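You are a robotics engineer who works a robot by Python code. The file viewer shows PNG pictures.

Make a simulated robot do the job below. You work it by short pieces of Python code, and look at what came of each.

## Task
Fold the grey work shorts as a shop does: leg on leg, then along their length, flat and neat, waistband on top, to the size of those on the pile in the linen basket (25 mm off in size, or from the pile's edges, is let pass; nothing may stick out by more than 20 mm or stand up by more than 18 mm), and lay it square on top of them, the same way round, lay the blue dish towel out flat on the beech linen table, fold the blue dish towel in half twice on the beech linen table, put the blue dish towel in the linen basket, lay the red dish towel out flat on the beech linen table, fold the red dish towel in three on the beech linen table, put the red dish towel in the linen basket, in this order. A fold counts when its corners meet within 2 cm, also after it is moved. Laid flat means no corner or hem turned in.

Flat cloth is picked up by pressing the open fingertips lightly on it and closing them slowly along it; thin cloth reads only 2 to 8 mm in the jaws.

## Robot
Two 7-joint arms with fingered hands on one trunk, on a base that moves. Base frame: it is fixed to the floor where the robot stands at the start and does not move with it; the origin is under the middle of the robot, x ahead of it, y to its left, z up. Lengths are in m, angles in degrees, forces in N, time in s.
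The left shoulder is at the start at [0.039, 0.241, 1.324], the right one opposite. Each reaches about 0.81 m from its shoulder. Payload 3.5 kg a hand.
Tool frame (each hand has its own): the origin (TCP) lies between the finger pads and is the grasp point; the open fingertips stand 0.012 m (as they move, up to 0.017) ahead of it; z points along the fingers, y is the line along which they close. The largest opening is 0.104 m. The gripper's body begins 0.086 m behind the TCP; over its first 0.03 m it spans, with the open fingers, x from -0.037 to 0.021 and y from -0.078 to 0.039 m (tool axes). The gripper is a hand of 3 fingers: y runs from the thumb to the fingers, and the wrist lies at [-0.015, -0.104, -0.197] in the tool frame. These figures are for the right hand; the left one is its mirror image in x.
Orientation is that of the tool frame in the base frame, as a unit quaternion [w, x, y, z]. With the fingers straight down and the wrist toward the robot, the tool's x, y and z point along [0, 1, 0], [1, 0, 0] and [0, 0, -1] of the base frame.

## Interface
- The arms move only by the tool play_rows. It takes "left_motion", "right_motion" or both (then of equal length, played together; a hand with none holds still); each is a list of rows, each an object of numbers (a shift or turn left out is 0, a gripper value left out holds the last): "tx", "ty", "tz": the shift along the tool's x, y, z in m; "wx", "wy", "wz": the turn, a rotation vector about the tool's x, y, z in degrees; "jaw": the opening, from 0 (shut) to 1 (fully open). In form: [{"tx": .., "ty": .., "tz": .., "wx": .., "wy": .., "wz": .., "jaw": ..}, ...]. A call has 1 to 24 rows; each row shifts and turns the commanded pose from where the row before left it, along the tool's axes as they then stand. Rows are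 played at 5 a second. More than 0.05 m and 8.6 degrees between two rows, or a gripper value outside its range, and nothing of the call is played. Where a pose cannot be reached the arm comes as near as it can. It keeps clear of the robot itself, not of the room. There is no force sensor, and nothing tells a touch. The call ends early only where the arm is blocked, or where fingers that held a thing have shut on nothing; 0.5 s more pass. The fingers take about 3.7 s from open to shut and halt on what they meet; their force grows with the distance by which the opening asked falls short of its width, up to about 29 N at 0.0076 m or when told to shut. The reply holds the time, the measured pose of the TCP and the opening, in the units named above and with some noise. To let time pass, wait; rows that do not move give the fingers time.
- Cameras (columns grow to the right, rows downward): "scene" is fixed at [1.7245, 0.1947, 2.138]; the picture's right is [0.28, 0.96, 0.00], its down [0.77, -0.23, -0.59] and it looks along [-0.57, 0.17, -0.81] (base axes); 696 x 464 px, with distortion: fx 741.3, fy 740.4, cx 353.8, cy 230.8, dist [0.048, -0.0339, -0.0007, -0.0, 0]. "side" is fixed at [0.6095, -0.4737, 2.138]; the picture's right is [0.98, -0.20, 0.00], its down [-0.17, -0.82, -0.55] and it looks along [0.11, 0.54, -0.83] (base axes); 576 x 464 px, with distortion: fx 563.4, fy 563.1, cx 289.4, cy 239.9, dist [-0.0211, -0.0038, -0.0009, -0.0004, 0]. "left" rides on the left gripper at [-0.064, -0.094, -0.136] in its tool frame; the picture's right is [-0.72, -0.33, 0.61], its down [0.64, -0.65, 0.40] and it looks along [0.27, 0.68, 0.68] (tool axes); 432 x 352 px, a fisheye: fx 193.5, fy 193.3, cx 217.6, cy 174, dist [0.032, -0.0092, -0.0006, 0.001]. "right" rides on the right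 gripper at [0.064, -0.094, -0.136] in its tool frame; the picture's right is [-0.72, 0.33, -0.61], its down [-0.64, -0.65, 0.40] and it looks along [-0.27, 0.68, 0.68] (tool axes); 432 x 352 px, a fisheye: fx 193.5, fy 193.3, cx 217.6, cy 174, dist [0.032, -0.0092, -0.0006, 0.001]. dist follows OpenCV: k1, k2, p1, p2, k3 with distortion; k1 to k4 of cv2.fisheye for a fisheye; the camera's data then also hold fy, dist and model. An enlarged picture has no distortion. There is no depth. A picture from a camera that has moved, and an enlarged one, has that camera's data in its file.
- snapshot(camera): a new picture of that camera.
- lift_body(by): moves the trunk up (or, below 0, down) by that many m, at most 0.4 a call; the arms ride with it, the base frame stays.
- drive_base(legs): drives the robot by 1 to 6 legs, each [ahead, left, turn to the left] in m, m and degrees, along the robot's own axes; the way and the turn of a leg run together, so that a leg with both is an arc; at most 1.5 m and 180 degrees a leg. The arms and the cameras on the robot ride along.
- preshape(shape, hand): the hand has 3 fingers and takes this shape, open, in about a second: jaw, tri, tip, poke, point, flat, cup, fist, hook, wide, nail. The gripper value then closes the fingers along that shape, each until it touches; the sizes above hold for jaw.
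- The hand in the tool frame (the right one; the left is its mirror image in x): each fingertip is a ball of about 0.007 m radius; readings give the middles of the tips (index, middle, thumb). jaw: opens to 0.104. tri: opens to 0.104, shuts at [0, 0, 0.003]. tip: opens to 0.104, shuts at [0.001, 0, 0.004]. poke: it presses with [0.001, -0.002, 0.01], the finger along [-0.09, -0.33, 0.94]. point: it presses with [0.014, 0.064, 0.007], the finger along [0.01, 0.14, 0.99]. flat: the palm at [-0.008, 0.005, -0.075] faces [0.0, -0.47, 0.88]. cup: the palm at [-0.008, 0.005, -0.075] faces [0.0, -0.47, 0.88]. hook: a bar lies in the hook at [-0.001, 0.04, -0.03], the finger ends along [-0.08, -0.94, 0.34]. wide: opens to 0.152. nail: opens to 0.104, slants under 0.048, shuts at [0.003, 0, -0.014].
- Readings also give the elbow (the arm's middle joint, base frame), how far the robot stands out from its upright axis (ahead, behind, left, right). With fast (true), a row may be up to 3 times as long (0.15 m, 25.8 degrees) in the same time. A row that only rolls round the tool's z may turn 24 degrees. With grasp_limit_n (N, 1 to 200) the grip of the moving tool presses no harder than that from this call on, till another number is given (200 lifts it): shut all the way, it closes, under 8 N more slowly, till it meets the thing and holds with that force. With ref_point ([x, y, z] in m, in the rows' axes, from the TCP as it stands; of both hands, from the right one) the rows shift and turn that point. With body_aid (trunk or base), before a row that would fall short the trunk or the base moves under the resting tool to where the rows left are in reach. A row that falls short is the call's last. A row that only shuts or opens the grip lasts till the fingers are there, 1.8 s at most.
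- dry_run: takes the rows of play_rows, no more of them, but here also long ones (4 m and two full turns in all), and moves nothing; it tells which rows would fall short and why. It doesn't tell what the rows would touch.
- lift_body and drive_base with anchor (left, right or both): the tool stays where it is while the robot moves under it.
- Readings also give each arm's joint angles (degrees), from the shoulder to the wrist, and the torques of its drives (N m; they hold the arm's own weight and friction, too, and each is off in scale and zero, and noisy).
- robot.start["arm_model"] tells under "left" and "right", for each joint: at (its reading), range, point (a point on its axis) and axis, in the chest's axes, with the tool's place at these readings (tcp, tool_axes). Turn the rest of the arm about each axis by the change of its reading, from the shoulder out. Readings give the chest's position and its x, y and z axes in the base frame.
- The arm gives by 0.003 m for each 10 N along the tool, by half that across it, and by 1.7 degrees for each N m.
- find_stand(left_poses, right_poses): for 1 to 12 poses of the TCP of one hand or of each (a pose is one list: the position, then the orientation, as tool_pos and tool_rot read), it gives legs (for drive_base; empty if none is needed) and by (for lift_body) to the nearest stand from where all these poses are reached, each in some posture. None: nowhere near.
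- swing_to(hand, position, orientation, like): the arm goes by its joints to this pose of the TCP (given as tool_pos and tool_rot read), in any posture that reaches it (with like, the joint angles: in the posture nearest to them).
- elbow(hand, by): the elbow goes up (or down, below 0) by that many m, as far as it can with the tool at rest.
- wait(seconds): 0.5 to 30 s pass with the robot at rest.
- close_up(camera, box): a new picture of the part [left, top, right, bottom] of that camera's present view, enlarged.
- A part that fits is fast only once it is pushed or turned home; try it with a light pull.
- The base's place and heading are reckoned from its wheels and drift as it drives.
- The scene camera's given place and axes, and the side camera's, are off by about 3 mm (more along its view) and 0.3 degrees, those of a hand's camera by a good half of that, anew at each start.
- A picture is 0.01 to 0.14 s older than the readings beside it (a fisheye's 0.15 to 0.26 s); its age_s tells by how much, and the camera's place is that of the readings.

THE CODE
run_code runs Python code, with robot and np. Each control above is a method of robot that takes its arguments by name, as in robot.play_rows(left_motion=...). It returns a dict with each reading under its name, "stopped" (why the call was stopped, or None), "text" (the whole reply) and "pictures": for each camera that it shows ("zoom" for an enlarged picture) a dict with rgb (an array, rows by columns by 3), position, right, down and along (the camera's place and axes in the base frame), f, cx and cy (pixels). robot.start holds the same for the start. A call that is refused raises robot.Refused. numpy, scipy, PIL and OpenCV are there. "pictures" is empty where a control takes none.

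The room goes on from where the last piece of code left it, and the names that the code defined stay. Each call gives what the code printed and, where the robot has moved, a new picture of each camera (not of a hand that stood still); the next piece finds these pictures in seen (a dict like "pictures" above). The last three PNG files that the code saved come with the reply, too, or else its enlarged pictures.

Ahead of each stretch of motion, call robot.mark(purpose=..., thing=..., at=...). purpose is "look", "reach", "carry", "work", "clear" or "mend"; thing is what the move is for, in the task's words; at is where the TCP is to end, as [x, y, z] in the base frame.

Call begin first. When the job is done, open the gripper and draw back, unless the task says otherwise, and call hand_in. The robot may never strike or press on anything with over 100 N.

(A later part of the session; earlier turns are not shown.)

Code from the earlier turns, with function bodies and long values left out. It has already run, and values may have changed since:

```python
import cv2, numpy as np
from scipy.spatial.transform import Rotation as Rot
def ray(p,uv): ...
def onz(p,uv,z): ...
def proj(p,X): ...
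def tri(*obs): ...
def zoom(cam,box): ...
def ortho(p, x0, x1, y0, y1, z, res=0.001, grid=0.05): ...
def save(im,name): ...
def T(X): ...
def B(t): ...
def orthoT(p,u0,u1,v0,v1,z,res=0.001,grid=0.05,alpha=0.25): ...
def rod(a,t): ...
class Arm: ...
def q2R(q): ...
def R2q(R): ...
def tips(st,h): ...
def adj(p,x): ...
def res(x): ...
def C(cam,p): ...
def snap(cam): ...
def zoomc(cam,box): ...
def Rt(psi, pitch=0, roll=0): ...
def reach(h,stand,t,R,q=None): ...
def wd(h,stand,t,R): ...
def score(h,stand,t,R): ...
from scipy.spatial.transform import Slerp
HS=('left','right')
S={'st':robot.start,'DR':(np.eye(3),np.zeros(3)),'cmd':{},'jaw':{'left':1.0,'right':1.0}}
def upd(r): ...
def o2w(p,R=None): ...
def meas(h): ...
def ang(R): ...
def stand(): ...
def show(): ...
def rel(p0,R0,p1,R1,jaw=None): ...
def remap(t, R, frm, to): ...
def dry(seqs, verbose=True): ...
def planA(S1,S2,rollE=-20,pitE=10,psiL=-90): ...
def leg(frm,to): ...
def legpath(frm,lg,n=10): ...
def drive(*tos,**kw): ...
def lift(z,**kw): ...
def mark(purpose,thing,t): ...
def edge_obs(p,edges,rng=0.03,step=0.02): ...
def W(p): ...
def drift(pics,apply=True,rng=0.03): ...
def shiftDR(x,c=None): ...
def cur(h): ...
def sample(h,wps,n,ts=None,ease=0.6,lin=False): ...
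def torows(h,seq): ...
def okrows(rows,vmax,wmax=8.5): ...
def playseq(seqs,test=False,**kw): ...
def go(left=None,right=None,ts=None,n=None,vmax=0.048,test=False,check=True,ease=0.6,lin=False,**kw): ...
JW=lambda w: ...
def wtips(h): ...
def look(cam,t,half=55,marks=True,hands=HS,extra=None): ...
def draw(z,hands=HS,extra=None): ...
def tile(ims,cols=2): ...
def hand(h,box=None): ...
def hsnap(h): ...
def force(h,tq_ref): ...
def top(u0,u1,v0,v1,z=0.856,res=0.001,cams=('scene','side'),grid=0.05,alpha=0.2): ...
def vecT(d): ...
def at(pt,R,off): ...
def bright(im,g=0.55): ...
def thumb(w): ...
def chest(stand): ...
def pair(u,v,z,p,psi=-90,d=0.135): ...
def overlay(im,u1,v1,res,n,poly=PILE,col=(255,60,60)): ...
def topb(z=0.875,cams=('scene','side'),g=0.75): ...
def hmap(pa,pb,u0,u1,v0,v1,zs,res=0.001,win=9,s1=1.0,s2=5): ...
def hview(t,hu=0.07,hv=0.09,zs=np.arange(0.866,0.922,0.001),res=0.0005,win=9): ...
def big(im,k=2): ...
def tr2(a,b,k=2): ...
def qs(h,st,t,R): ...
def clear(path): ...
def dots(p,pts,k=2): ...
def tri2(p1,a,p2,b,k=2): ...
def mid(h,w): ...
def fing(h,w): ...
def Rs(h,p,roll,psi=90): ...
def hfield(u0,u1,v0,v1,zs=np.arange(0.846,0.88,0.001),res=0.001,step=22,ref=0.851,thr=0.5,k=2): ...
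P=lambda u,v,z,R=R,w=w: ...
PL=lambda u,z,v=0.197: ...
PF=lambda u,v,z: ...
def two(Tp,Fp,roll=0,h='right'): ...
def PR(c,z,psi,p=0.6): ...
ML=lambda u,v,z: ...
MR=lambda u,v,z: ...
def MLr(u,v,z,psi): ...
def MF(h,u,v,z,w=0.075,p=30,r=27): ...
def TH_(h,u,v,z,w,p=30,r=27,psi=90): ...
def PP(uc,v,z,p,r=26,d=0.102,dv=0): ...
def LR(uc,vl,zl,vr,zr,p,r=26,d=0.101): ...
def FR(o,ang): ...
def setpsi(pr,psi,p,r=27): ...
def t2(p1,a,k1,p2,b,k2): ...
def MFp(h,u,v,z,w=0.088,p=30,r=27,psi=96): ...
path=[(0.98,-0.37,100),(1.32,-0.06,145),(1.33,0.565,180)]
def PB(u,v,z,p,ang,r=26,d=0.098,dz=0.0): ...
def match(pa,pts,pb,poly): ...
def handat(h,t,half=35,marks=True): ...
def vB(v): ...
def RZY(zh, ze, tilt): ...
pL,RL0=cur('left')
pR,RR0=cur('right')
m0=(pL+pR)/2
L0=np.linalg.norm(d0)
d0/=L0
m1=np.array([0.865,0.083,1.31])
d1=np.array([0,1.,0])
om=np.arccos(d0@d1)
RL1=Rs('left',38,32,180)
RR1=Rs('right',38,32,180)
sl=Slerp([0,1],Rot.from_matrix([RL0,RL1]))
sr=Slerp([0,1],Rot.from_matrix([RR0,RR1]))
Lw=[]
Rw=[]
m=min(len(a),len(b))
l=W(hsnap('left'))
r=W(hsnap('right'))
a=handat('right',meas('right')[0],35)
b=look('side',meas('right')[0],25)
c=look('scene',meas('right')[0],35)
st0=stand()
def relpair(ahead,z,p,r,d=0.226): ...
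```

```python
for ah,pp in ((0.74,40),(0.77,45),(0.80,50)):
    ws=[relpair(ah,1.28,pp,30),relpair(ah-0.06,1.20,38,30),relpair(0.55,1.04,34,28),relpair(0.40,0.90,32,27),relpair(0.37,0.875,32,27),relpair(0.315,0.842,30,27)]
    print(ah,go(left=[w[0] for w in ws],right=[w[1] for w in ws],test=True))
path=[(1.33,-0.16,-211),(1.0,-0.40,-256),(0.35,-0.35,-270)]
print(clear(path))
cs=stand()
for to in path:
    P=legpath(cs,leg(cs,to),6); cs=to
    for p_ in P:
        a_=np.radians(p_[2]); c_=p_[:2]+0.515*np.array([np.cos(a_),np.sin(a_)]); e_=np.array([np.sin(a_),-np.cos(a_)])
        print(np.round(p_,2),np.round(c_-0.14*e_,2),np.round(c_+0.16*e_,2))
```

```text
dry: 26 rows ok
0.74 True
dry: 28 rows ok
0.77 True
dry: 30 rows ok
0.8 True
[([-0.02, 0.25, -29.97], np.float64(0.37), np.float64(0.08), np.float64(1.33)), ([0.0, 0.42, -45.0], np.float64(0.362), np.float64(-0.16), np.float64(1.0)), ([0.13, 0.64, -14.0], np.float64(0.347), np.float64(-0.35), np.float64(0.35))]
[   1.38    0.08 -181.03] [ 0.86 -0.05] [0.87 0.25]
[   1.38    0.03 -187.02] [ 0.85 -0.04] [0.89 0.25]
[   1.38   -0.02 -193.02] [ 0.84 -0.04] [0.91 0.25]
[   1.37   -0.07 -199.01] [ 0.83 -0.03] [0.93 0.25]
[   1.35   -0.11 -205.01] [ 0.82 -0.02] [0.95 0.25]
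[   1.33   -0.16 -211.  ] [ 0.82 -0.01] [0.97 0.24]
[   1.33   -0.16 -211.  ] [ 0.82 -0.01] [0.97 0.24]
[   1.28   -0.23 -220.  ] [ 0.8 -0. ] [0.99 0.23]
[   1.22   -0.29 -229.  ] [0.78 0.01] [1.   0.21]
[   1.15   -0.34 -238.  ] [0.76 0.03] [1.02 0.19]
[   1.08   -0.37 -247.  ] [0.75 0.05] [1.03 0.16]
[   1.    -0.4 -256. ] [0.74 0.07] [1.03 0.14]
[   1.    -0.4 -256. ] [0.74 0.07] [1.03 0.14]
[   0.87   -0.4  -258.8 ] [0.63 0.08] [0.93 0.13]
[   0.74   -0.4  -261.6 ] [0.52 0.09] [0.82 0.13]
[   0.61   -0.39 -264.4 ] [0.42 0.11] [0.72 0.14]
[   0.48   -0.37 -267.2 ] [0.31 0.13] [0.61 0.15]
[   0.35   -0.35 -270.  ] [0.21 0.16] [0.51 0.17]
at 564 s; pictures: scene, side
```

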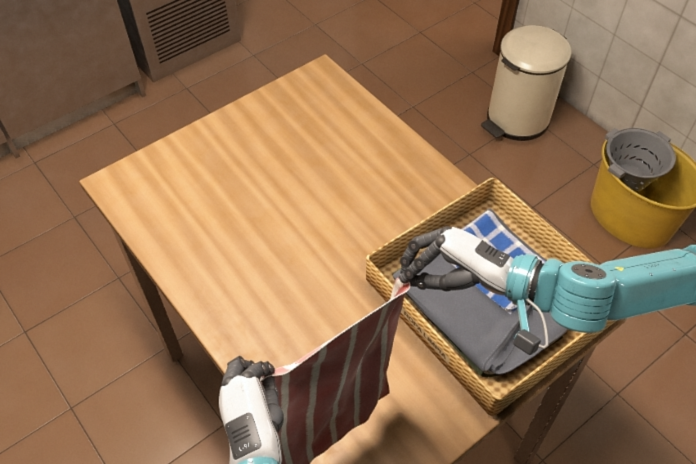

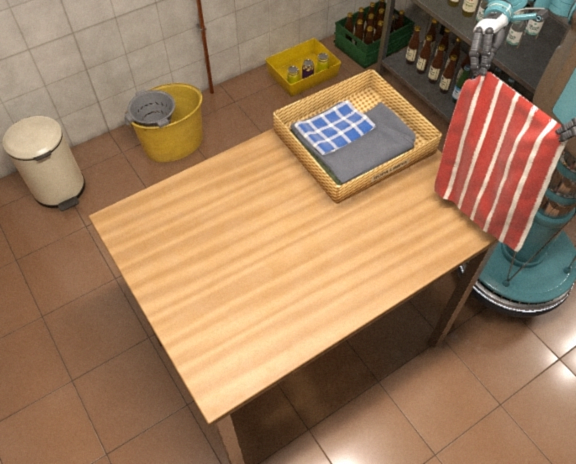

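```python
mark('carry','red dish towel',(0.46,0.155,1.31))
path=[(1.33,-0.16,-211),(1.0,-0.40,-256),(0.35,-0.36,-270)]
r=drive(*path); print(r['stopped']); show()
x=drift([hsnap('left'),hsnap('right')],apply=False)
a=look('scene',(0.35,0.16,1.1),130); b=look('side',(0.35,0.16,1.1),130)
m=min(len(a),len(b)); save(np.hstack([a[:m],b[:m]]),'a.png')
```

```text
None
t 571.0 stand [ 0.3339 -0.3683 89.3722  1.266 ]
  left [0.2195 0.1477 1.3102] [ 90.2  37.9 -32. ] w 0.0 elbow [-0.1312 -0.1147  1.241 ] q [82.9, 53.4, -51.5, 129.1, 41.8, -62.0, 77.9]
  right [0.4475 0.1497 1.3101] [90.1 38.  32. ] w 0.0 elbow [ 0.8085 -0.1278  1.277 ] q [95.2, 54.7, -66.8, 127.2, 40.8, -55.6, 84.9]
drift [0.     0.0057] -0.557696294360428 n 11 inl [(0.0, 0), (0.9955, 0), (-0.003, 0), (0.6935, 11)]
at 572 s; pictures: scene, right, left, side, a.png
```

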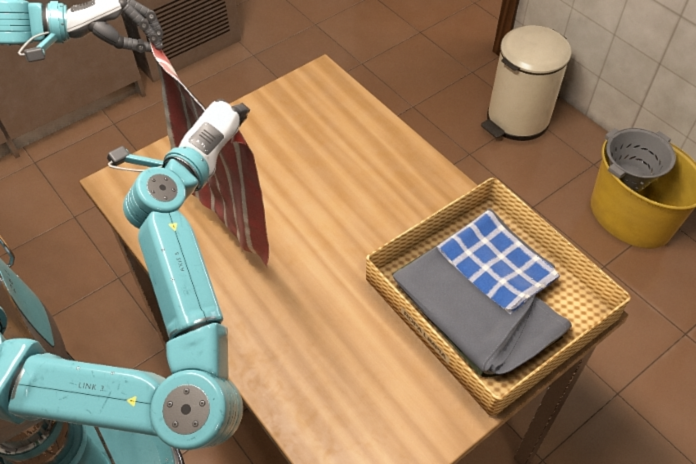

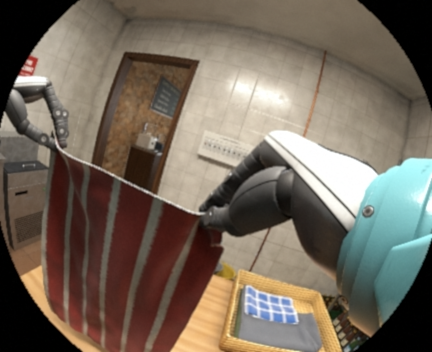

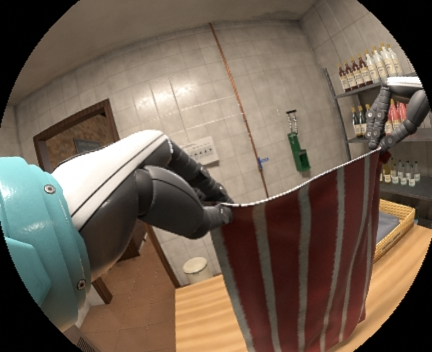

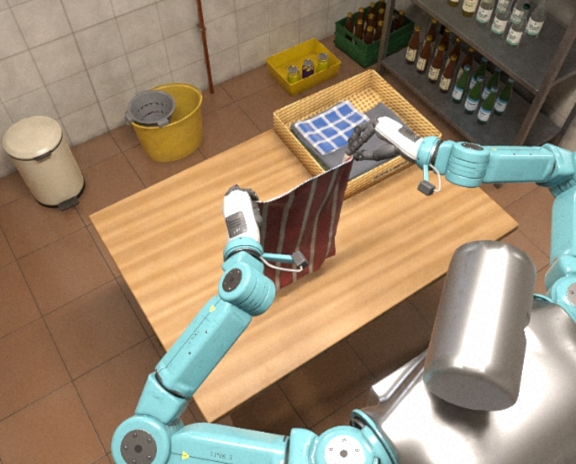

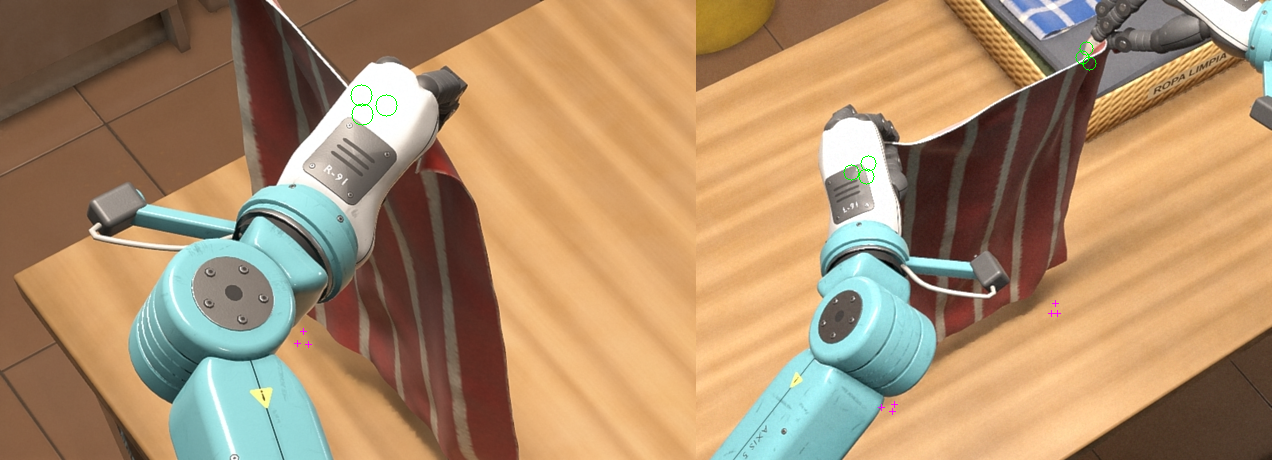

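```python
a=look('scene',meas('left')[0],35); b=look('side',meas('right')[0],28)
m=min(len(a),len(b)); save(np.hstack([a[:m],b[:m]]),'a.png')
l=W(hsnap('left')); r=W(hsnap('right'))
im1=cv2.resize(l['rgb'],None,fx=2,fy=2,interpolation=cv2.INTER_CUBIC); im2=cv2.resize(r['rgb'],None,fx=2,fy=2,interpolation=cv2.INTER_CUBIC)
LM=np.array([(0.608,0.340,0.93),(0.615,0.678,0.93),(0.988,0.672,0.93),(0.979,0.328,0.93),(0,0.6935,0.851),(0.9955,0.6935,0.851)])
for im,p in ((im1,l),(im2,r)):
    for q in proj(p,B(LM)): cv2.circle(im,(int(q[0]*2),int(q[1]*2)),5,(0,255,0),1)
save(np.hstack([im1,im2]),'b.png')
```

```text
at 573 s; pictures: a.png, b.png
```

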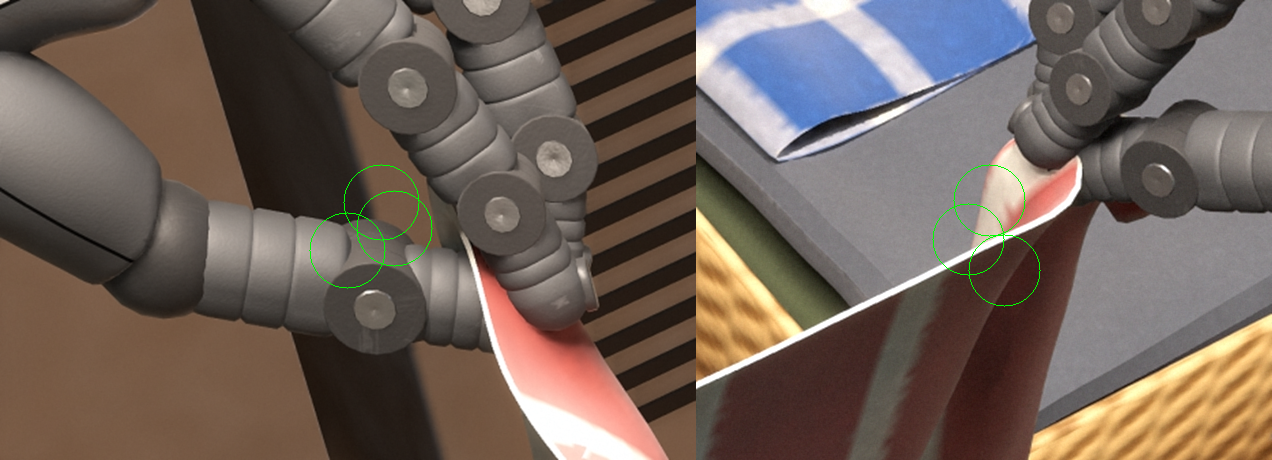

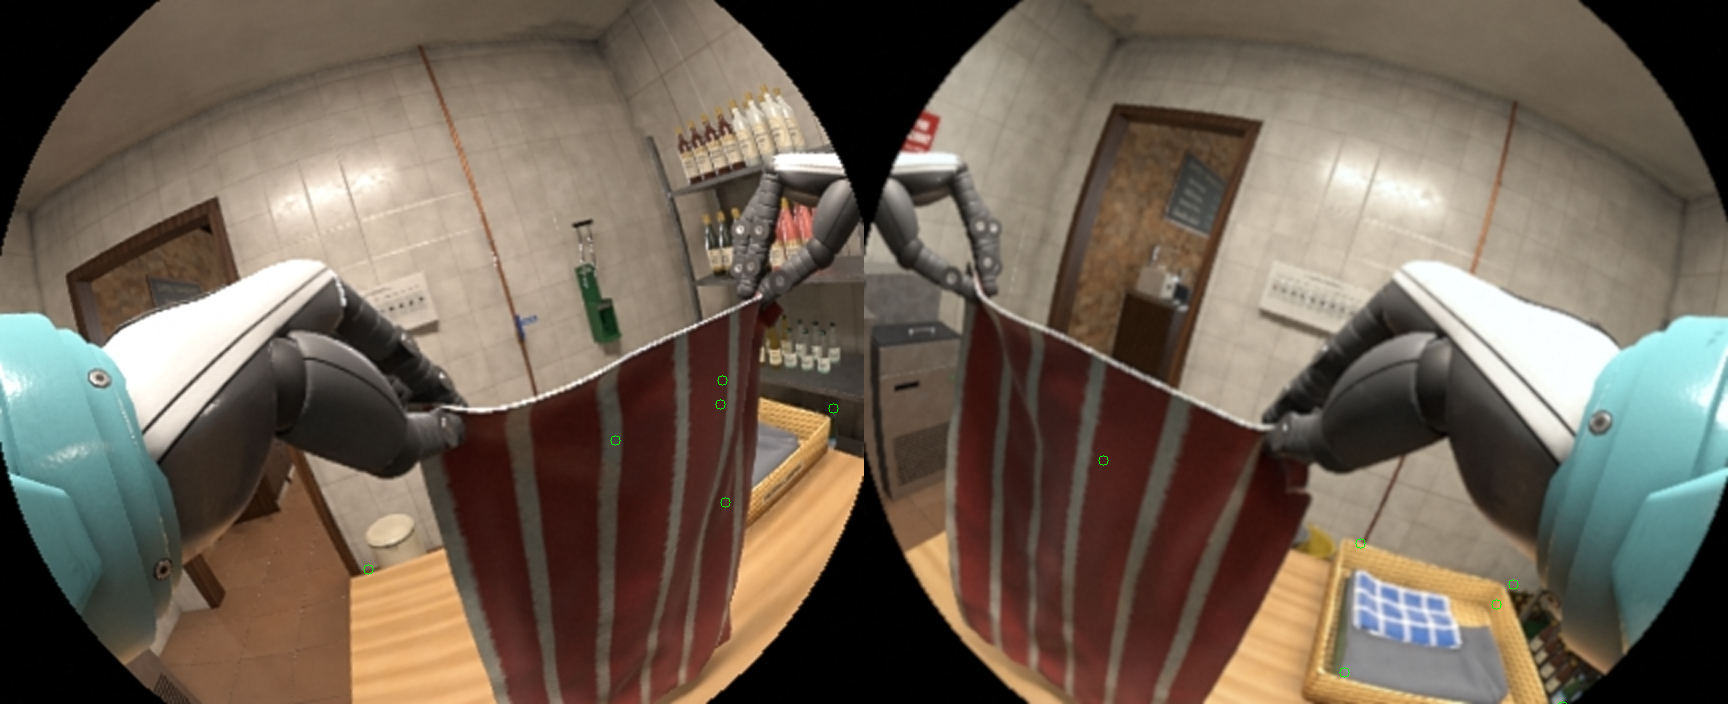

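```python
tl=T(wtips('left')); tr=T(wtips('right'))
dl=T(onz(S['zscene'],(546,290),tl[0][2]))-tl[0]; dr=T(onz(S['zside'],(356,135),tr[0][2]))-tr[0]
print(dl,dr)
dd=(dl+dr)/2
shiftDR(np.array([dd[0],dd[1],0.0]))
x=drift([hsnap('left'),hsnap('right')],apply=False,rng=0.04)
show()
a=look('scene',meas('left')[0],35); b=look('side',meas('right')[0],28)
m=min(len(a),len(b)); save(np.hstack([a[:m],b[:m]]),'a.png')
l=W(hsnap('left')); r=W(hsnap('right'))
im1=cv2.resize(l['rgb'],None,fx=2,fy=2,interpolation=cv2.INTER_CUBIC); im2=cv2.resize(r['rgb'],None,fx=2,fy=2,interpolation=cv2.INTER_CUBIC)
for im,p in ((im1,l),(im2,r)):
    for q in proj(p,B(LM)): cv2.circle(im,(int(q[0]*2),int(q[1]*2)),5,(0,255,0),1)
save(np.hstack([im1,im2]),'b.png')
```

```text
[ 0.0298  0.0124 -0.    ] [0.0291 0.0125 0.    ]
drift [-0.0034 -0.0077] -1.005856488963944 n 34 inl [(0.0, 20), (0.9955, 2), (-0.003, 0), (0.6935, 12)]
t 571.0 stand [ 0.3634 -0.3559 89.3722  1.266 ]
  left [0.249  0.1601 1.3102] [ 90.2  37.9 -32. ] w 0.0 elbow [-0.1017 -0.1022  1.241 ] q [82.9, 53.4, -51.5, 129.1, 41.8, -62.0, 77.9]
  right [0.4769 0.1622 1.3101] [90.1 38.  32. ] w 0.0 elbow [ 0.838  -0.1153  1.277 ] q [95.2, 54.7, -66.8, 127.2, 40.8, -55.6, 84.9]
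at 573 s; pictures: a.png, b.png
```

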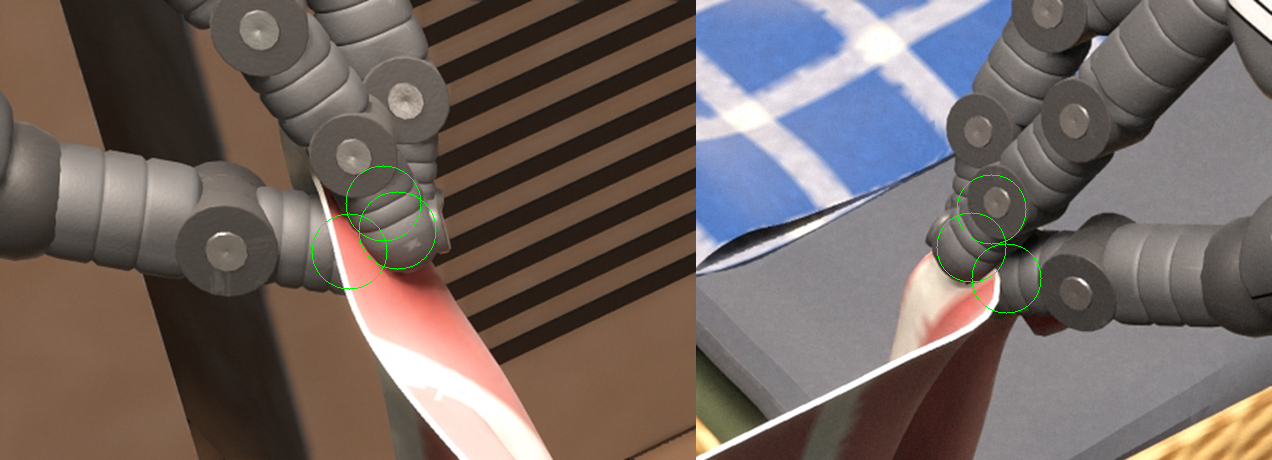

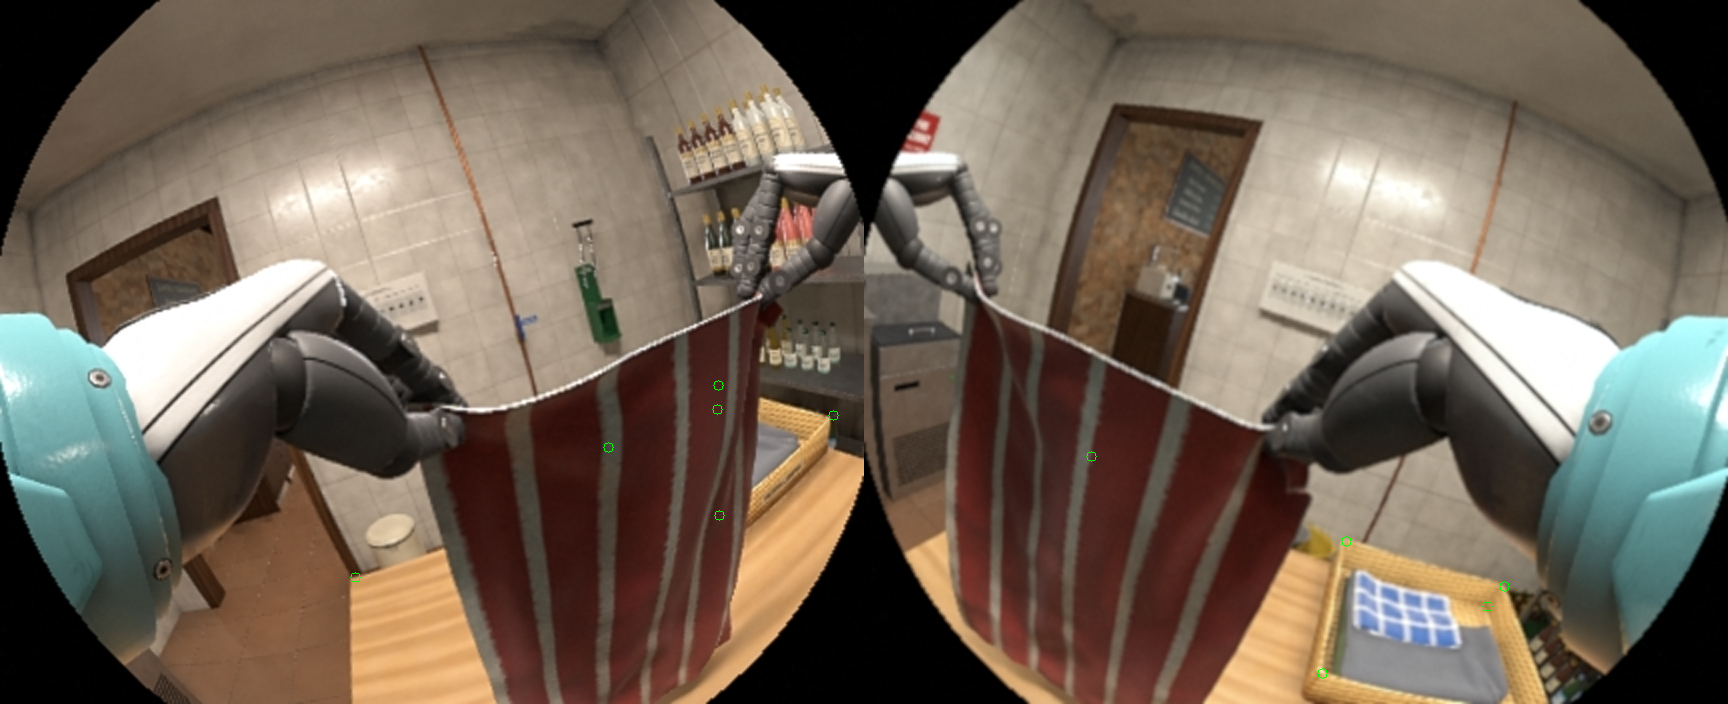

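```python
shiftDR(np.array([0.002,-0.003,np.radians(-0.8)]),c=np.array([0.363,0.161]))
a=look('scene',(0.39,0.16,0.93),90,marks=False); b=look('side',(0.39,0.16,0.93),70,marks=False)
m=min(len(a),len(b)); save(np.hstack([a[:m],b[:m]]),'a.png')
show()
```

```text
t 571.0 stand [ 0.3582 -0.3588 88.5722  1.266 ]
  left [0.251  0.1587 1.3102] [ 89.4  37.9 -32. ] w 0.0 elbow [-0.1033 -0.0987  1.241 ] q [82.9, 53.4, -51.5, 129.1, 41.8, -62.0, 77.9]
  right [0.4789 0.1576 1.3101] [89.3 38.  32. ] w 0.0 elbow [ 0.8361 -0.1249  1.277 ] q [95.2, 54.7, -66.8, 127.2, 40.8, -55.6, 84.9]
at 573 s; pictures: a.png
```

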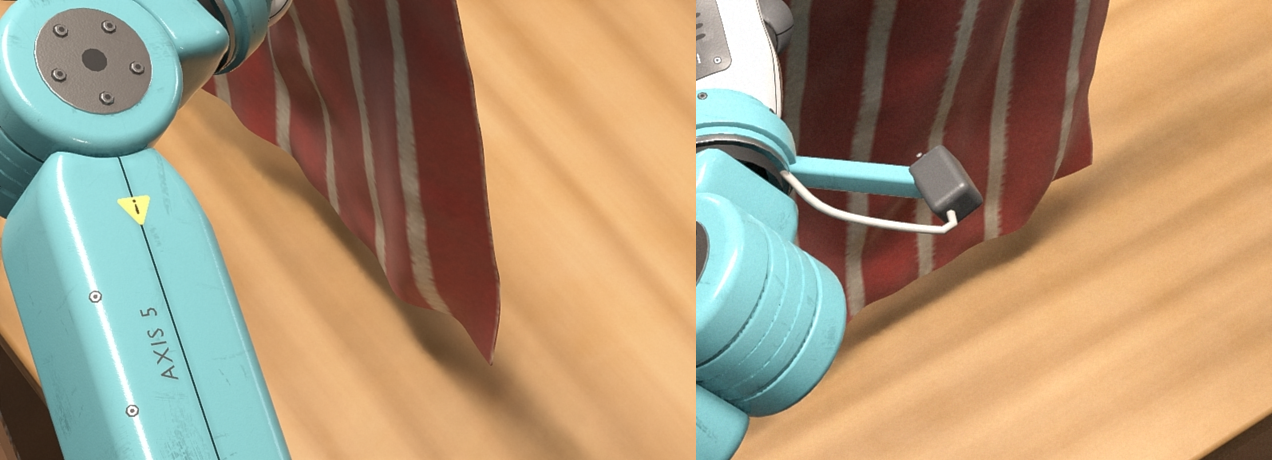

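```python
zA,zS=S['zscene'],S['zside']
print(t2(zA,(491,365),1,zS,(396,165),1))
print(t2(zA,(445,312),1,zS,(358,180),1))
print(t2(zA,(381,266),1,zS,(296,240),1))
print(t2(zA,(333,206),1,zS,(229,277),1))
print(t2(zA,(283,150),1,zS,(157,316),1))
```

```text
(array([0.4853, 0.1803, 0.8964]), [0.0008, 0.0008])
(array([0.4523, 0.1762, 0.9124]), [0.0, 0.0])
(array([0.3994, 0.1682, 0.9013]), [0.0011, 0.0011])
(array([0.3501, 0.1692, 0.902 ]), [0.0014, 0.0014])
(array([0.2991, 0.17  , 0.901 ]), [0.0002, 0.0002])
at 573 s; pictures: none, as the robot has not moved
```

```python
mark('work','red dish towel',(0.472,0.04,0.878))
uc=0.36
w=[PP(uc,0.43,1.285,48,30,0.226)]
go(left=[x_[0] for x_ in w],right=[x_[1] for x_ in w],n=12,ease=1.0)
w=[PP(uc,0.412,1.258,46,30,0.226),PP(uc,0.35,1.198,42,30,0.226),PP(uc,0.25,1.10,38,29,0.226,0.002),PP(uc,0.15,1.0,35,28,0.226,0.004),PP(uc,0.075,0.925,33,27,0.226,0.006)]
go(left=[x_[0] for x_ in w],right=[x_[1] for x_ in w],ts=[2,5.5,11,16.5,21],n=21,ease=0.6)
show()
save(top(0.15,0.58,-0.06,0.50,z=0.854,res=0.0008),'a.png')
a=handat('right',meas('right')[0]-np.array([0,0,0.03]),70); b=handat('left',meas('left')[0]-np.array([0,0,0.03]),70)
save(np.hstack([b,a]),'b.png')
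```

```text
dry: 12 rows ok
dry: 21 rows ok
t 580.8 stand [ 0.3577 -0.3588 88.5722  1.2659]
  left [0.2451 0.078  0.9245] [ 89.8  33.3 -26.9] w 0.0004 elbow [-0.0726 -0.2799  1.031 ] q [3.7, 43.2, -41.9, 123.6, -31.2, -34.5, 88.2]
  right [0.4725 0.072  0.926 ] [90.  33.1 27. ] w 0.0 elbow [ 0.8033 -0.2663  1.045 ] q [14.3, 46.4, -54.5, 122.9, -34.2, -38.2, 96.6]
at 581 s; pictures: scene, right, left, side, a.png, b.png
```

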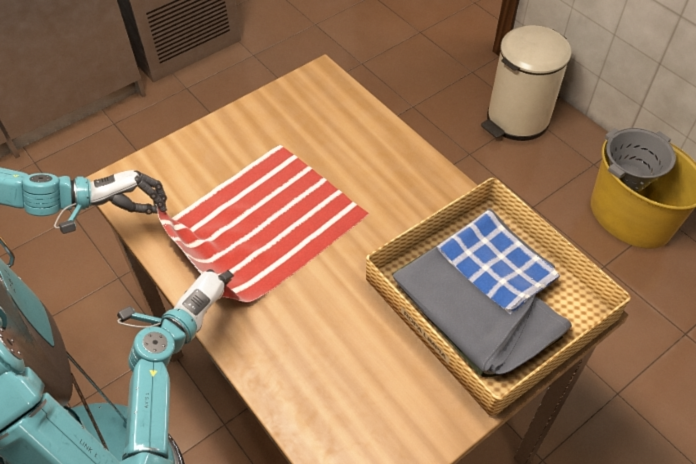

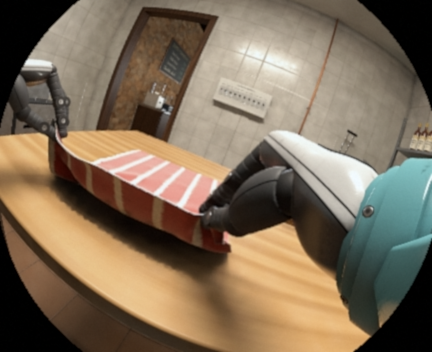

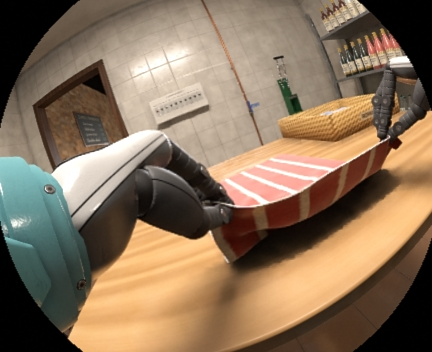

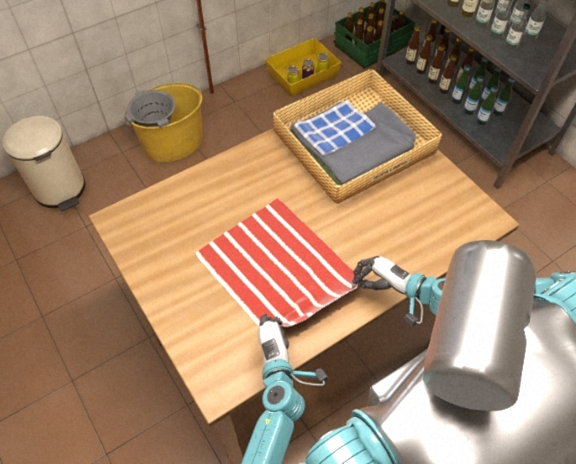

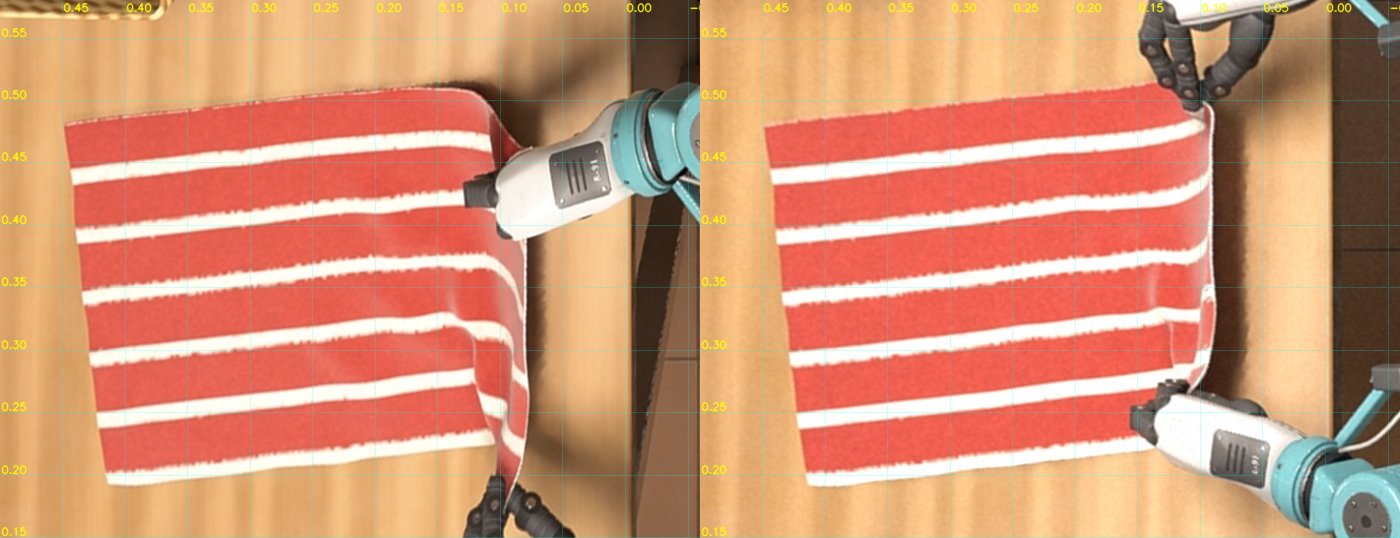

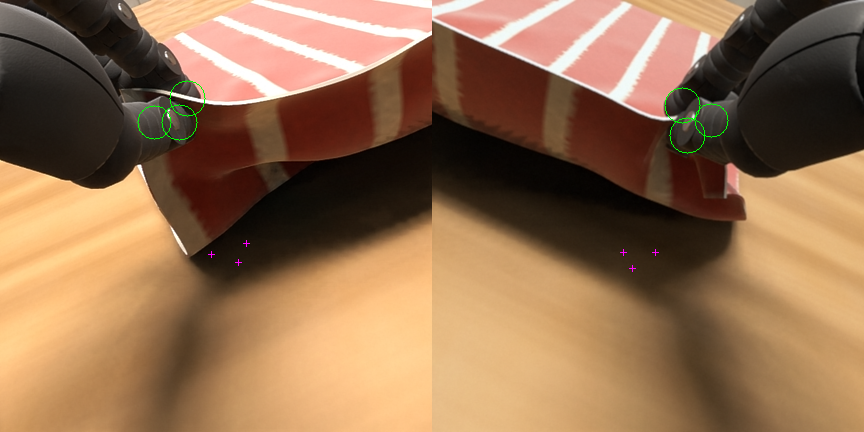

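```python
w=[PP(0.345,0.052,0.908,35,25,0.227,0.008),PP(0.334,0.040,0.893,37,24,0.228,0.008)]
go(left=[x_[0] for x_ in w],right=[x_[1] for x_ in w],n=7,ease=0.6)
show()
save(top(0.15,0.58,-0.06,0.50,z=0.854,res=0.0008),'a.png')
a=handat('right',meas('right')[0]-np.array([0,0,0.015]),55); b=handat('left',meas('left')[0]-np.array([0,0,0.015]),55); c=look('scene',meas('right')[0],35)
save(np.hstack([b,a,c[:432]]),'b.png')
```

```text
dry: 7 rows ok
t 583.4 stand [ 0.3577 -0.3588 88.5722  1.2663]
  left [0.2194 0.0443 0.8934] [ 89.9  36.7 -23.9] w 0.0004 elbow [-0.0658 -0.3401  1.028 ] q [-11.1, 40.5, -33.9, 121.5, -52.1, -27.2, 97.8]
  right [0.4476 0.0354 0.8934] [90.  36.7 24. ] w 0.0 elbow [ 0.7715 -0.3051  1.015 ] q [4.2, 39.0, -54.8, 119.9, -53.3, -39.7, 99.4]
at 583 s; pictures: scene, right, left, side, a.png, b.png
```

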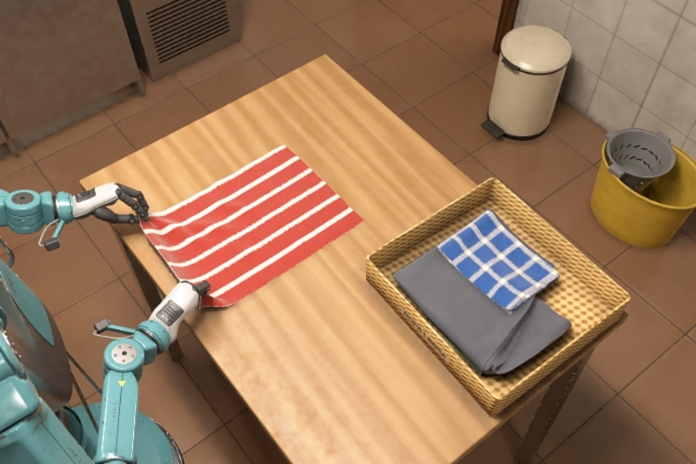

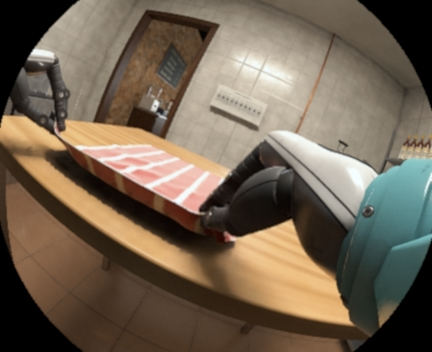

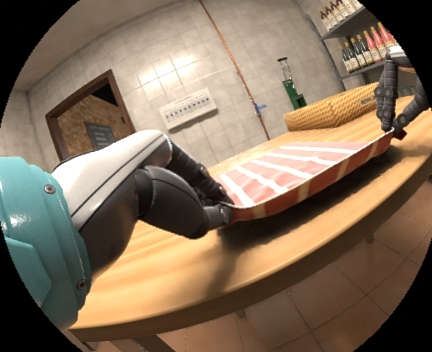

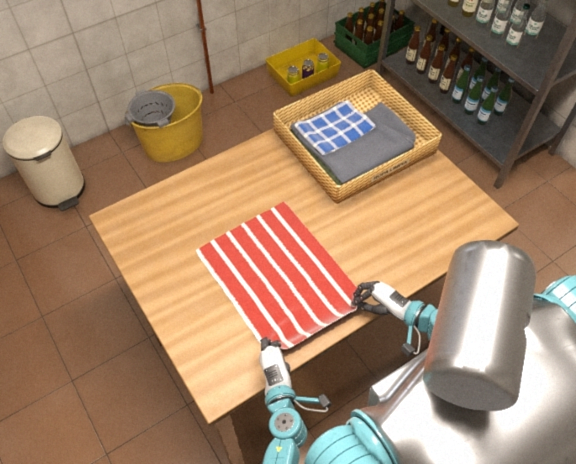

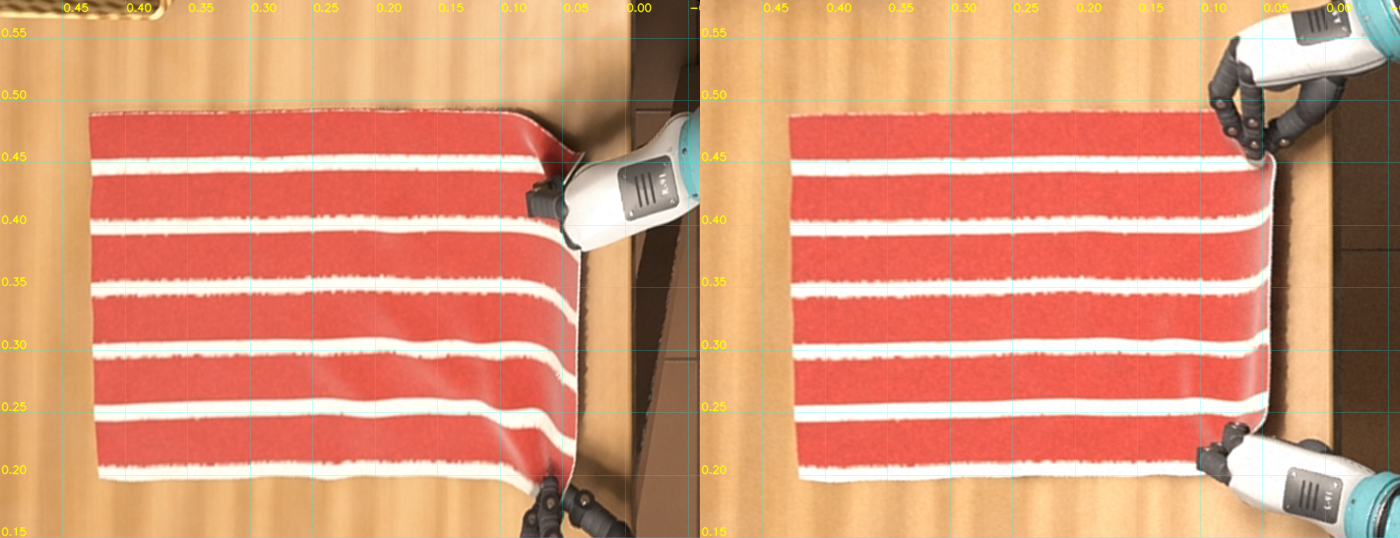

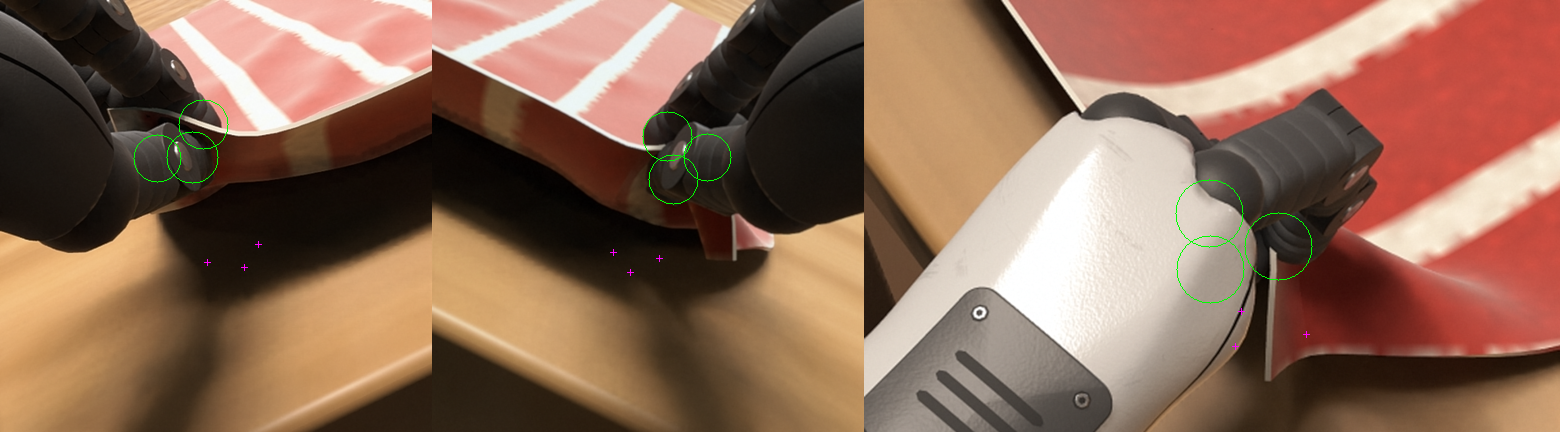

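```python
w=[PP(0.333,0.0365,0.876,35,22,0.229,0.006)]
go(left=[x_[0] for x_ in w],right=[x_[1] for x_ in w],n=3,ease=0.6)
mark('clear','red dish towel',(0.46,0.0,0.92))
wps={}
for h in HS:
    t,R=cur(h); th=t+vecT(R@np.array(thumb(0.002)))
    L=[]
    for dv,dz,w_ in ((-0.002,0,0.014),(-0.012,0,0.028),(-0.033,0.0,0.048),(-0.056,0.0,0.066),(-0.068,0.012,0.075)):
        L.append((at(th+np.array([0,dv,dz]),R,thumb(w_))[0],R,JW(w_)))
    wps[h]=L
go(left=wps['left'],right=wps['right'],ts=[3,6,9,12,14],n=14,ease=0,lin=True)
show()
save(top(0.15,0.58,-0.06,0.50,z=0.854,res=0.0008),'a.png')
a=handat('right',(0.45,0.03,0.855),70); b=handat('left',(0.22,0.03,0.855),70)
save(np.hstack([b,a]),'b.png')
x=drift([hsnap('left'),hsnap('right')],apply=False)
```

```text
dry: 3 rows ok
dry: 14 rows ok
t 587.7 stand [ 0.3577 -0.3588 88.5722  1.2659]
  left [0.2173 0.001  0.9096] [ 89.9  35.1 -22.2] w 0.0745 elbow [-0.0808 -0.3639  1.045 ] q [-18.3, 44.1, -34.4, 131.0, -52.3, -34.2, 94.9]
  right [ 0.4479 -0.005   0.9098] [90.1 34.9 22.1] w 0.0745 elbow [ 0.7816 -0.3246  1.022 ] q [-0.2, 41.4, -56.8, 129.0, -52.1, -46.9, 93.6]
drift [0.008  0.0064] 0.22764075518750734 n 71 inl [(0.0, 18), (0.9955, 0), (-0.003, 46), (0.6935, 0)]
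at 588 s; pictures: scene, right, left, side, a.png, b.png
```

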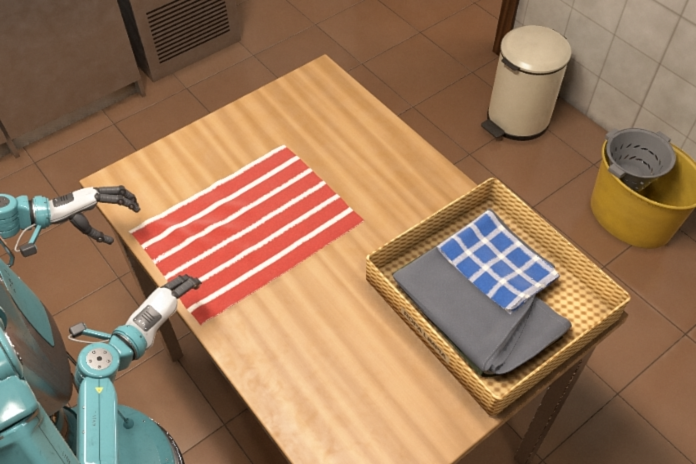

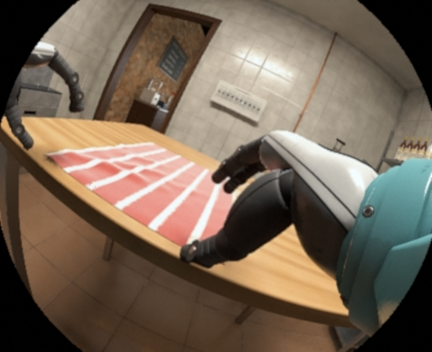

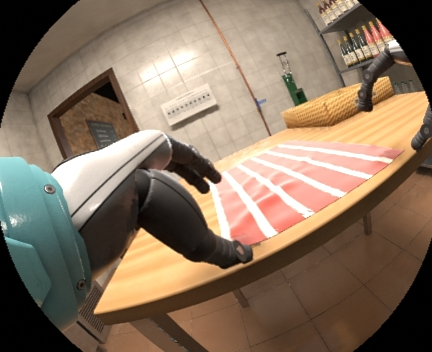

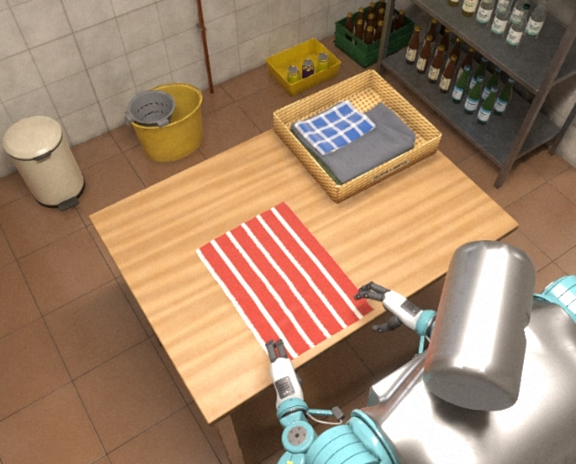

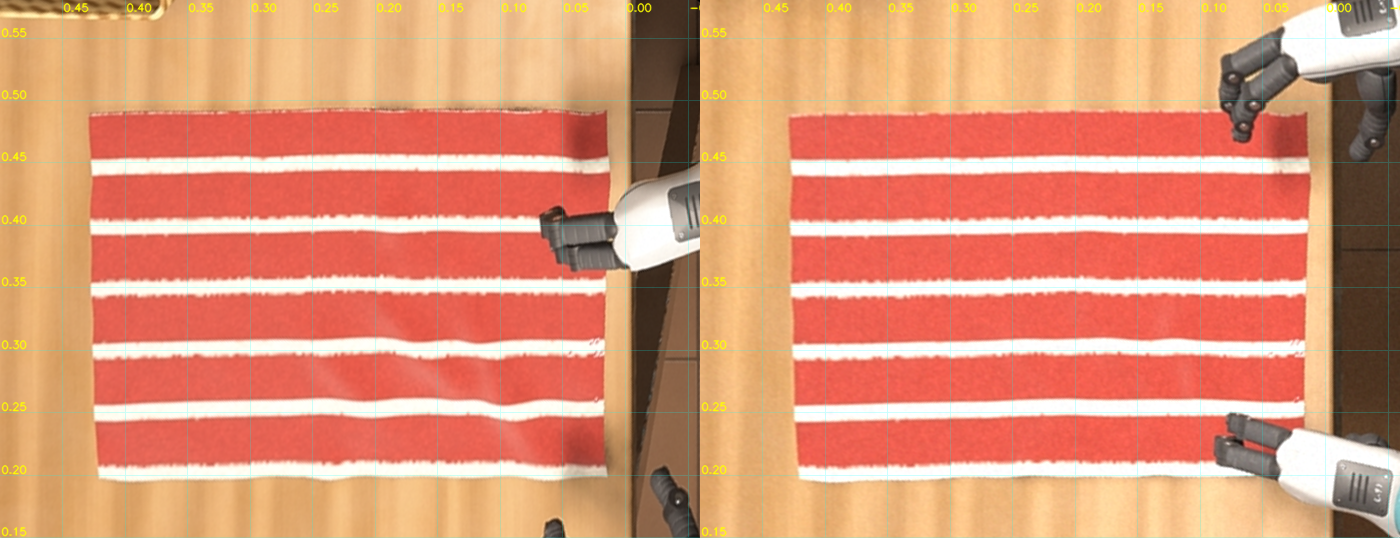

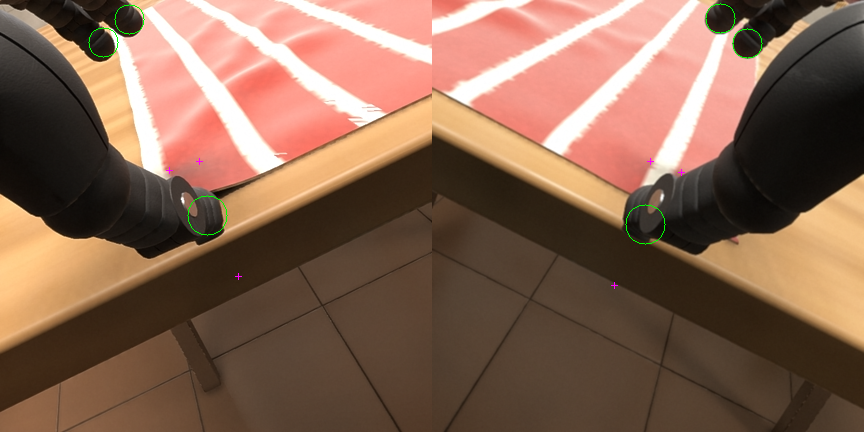

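```python
shiftDR(x); upd(robot.wait(seconds=1.5)); S['cmd']={}
x=drift([hsnap('left'),hsnap('right')],apply=False)
a=look('scene',meas('left')[0],45); b=look('side',meas('right')[0],36)
m=min(len(a),len(b)); save(np.hstack([a[:m],b[:m]]),'a.png')
save(hfield(0.17,0.52,0.0,0.45),'b.png')
show()
```

```text
drift [-0.0008  0.0001] 0.09491229551612115 n 68 inl [(0.0, 19), (0.9955, 0), (-0.003, 46), (0.6935, 0)]
t 589.2 stand [ 0.3657 -0.3524 88.7999  1.2659]
  left [0.2239 0.0071 0.9095] [ 90.2  35.1 -22.2] w 0.0753 elbow [-0.0728 -0.3592  1.045 ] q [-18.3, 44.1, -34.4, 130.9, -52.3, -34.2, 94.9]
  right [0.4543 0.002  0.9097] [90.4 34.9 22.1] w 0.0749 elbow [ 0.7895 -0.3165  1.021 ] q [-0.2, 41.4, -56.8, 128.9, -52.1, -46.9, 93.6]
at 589 s; pictures: scene, side, a.png, b.png
```

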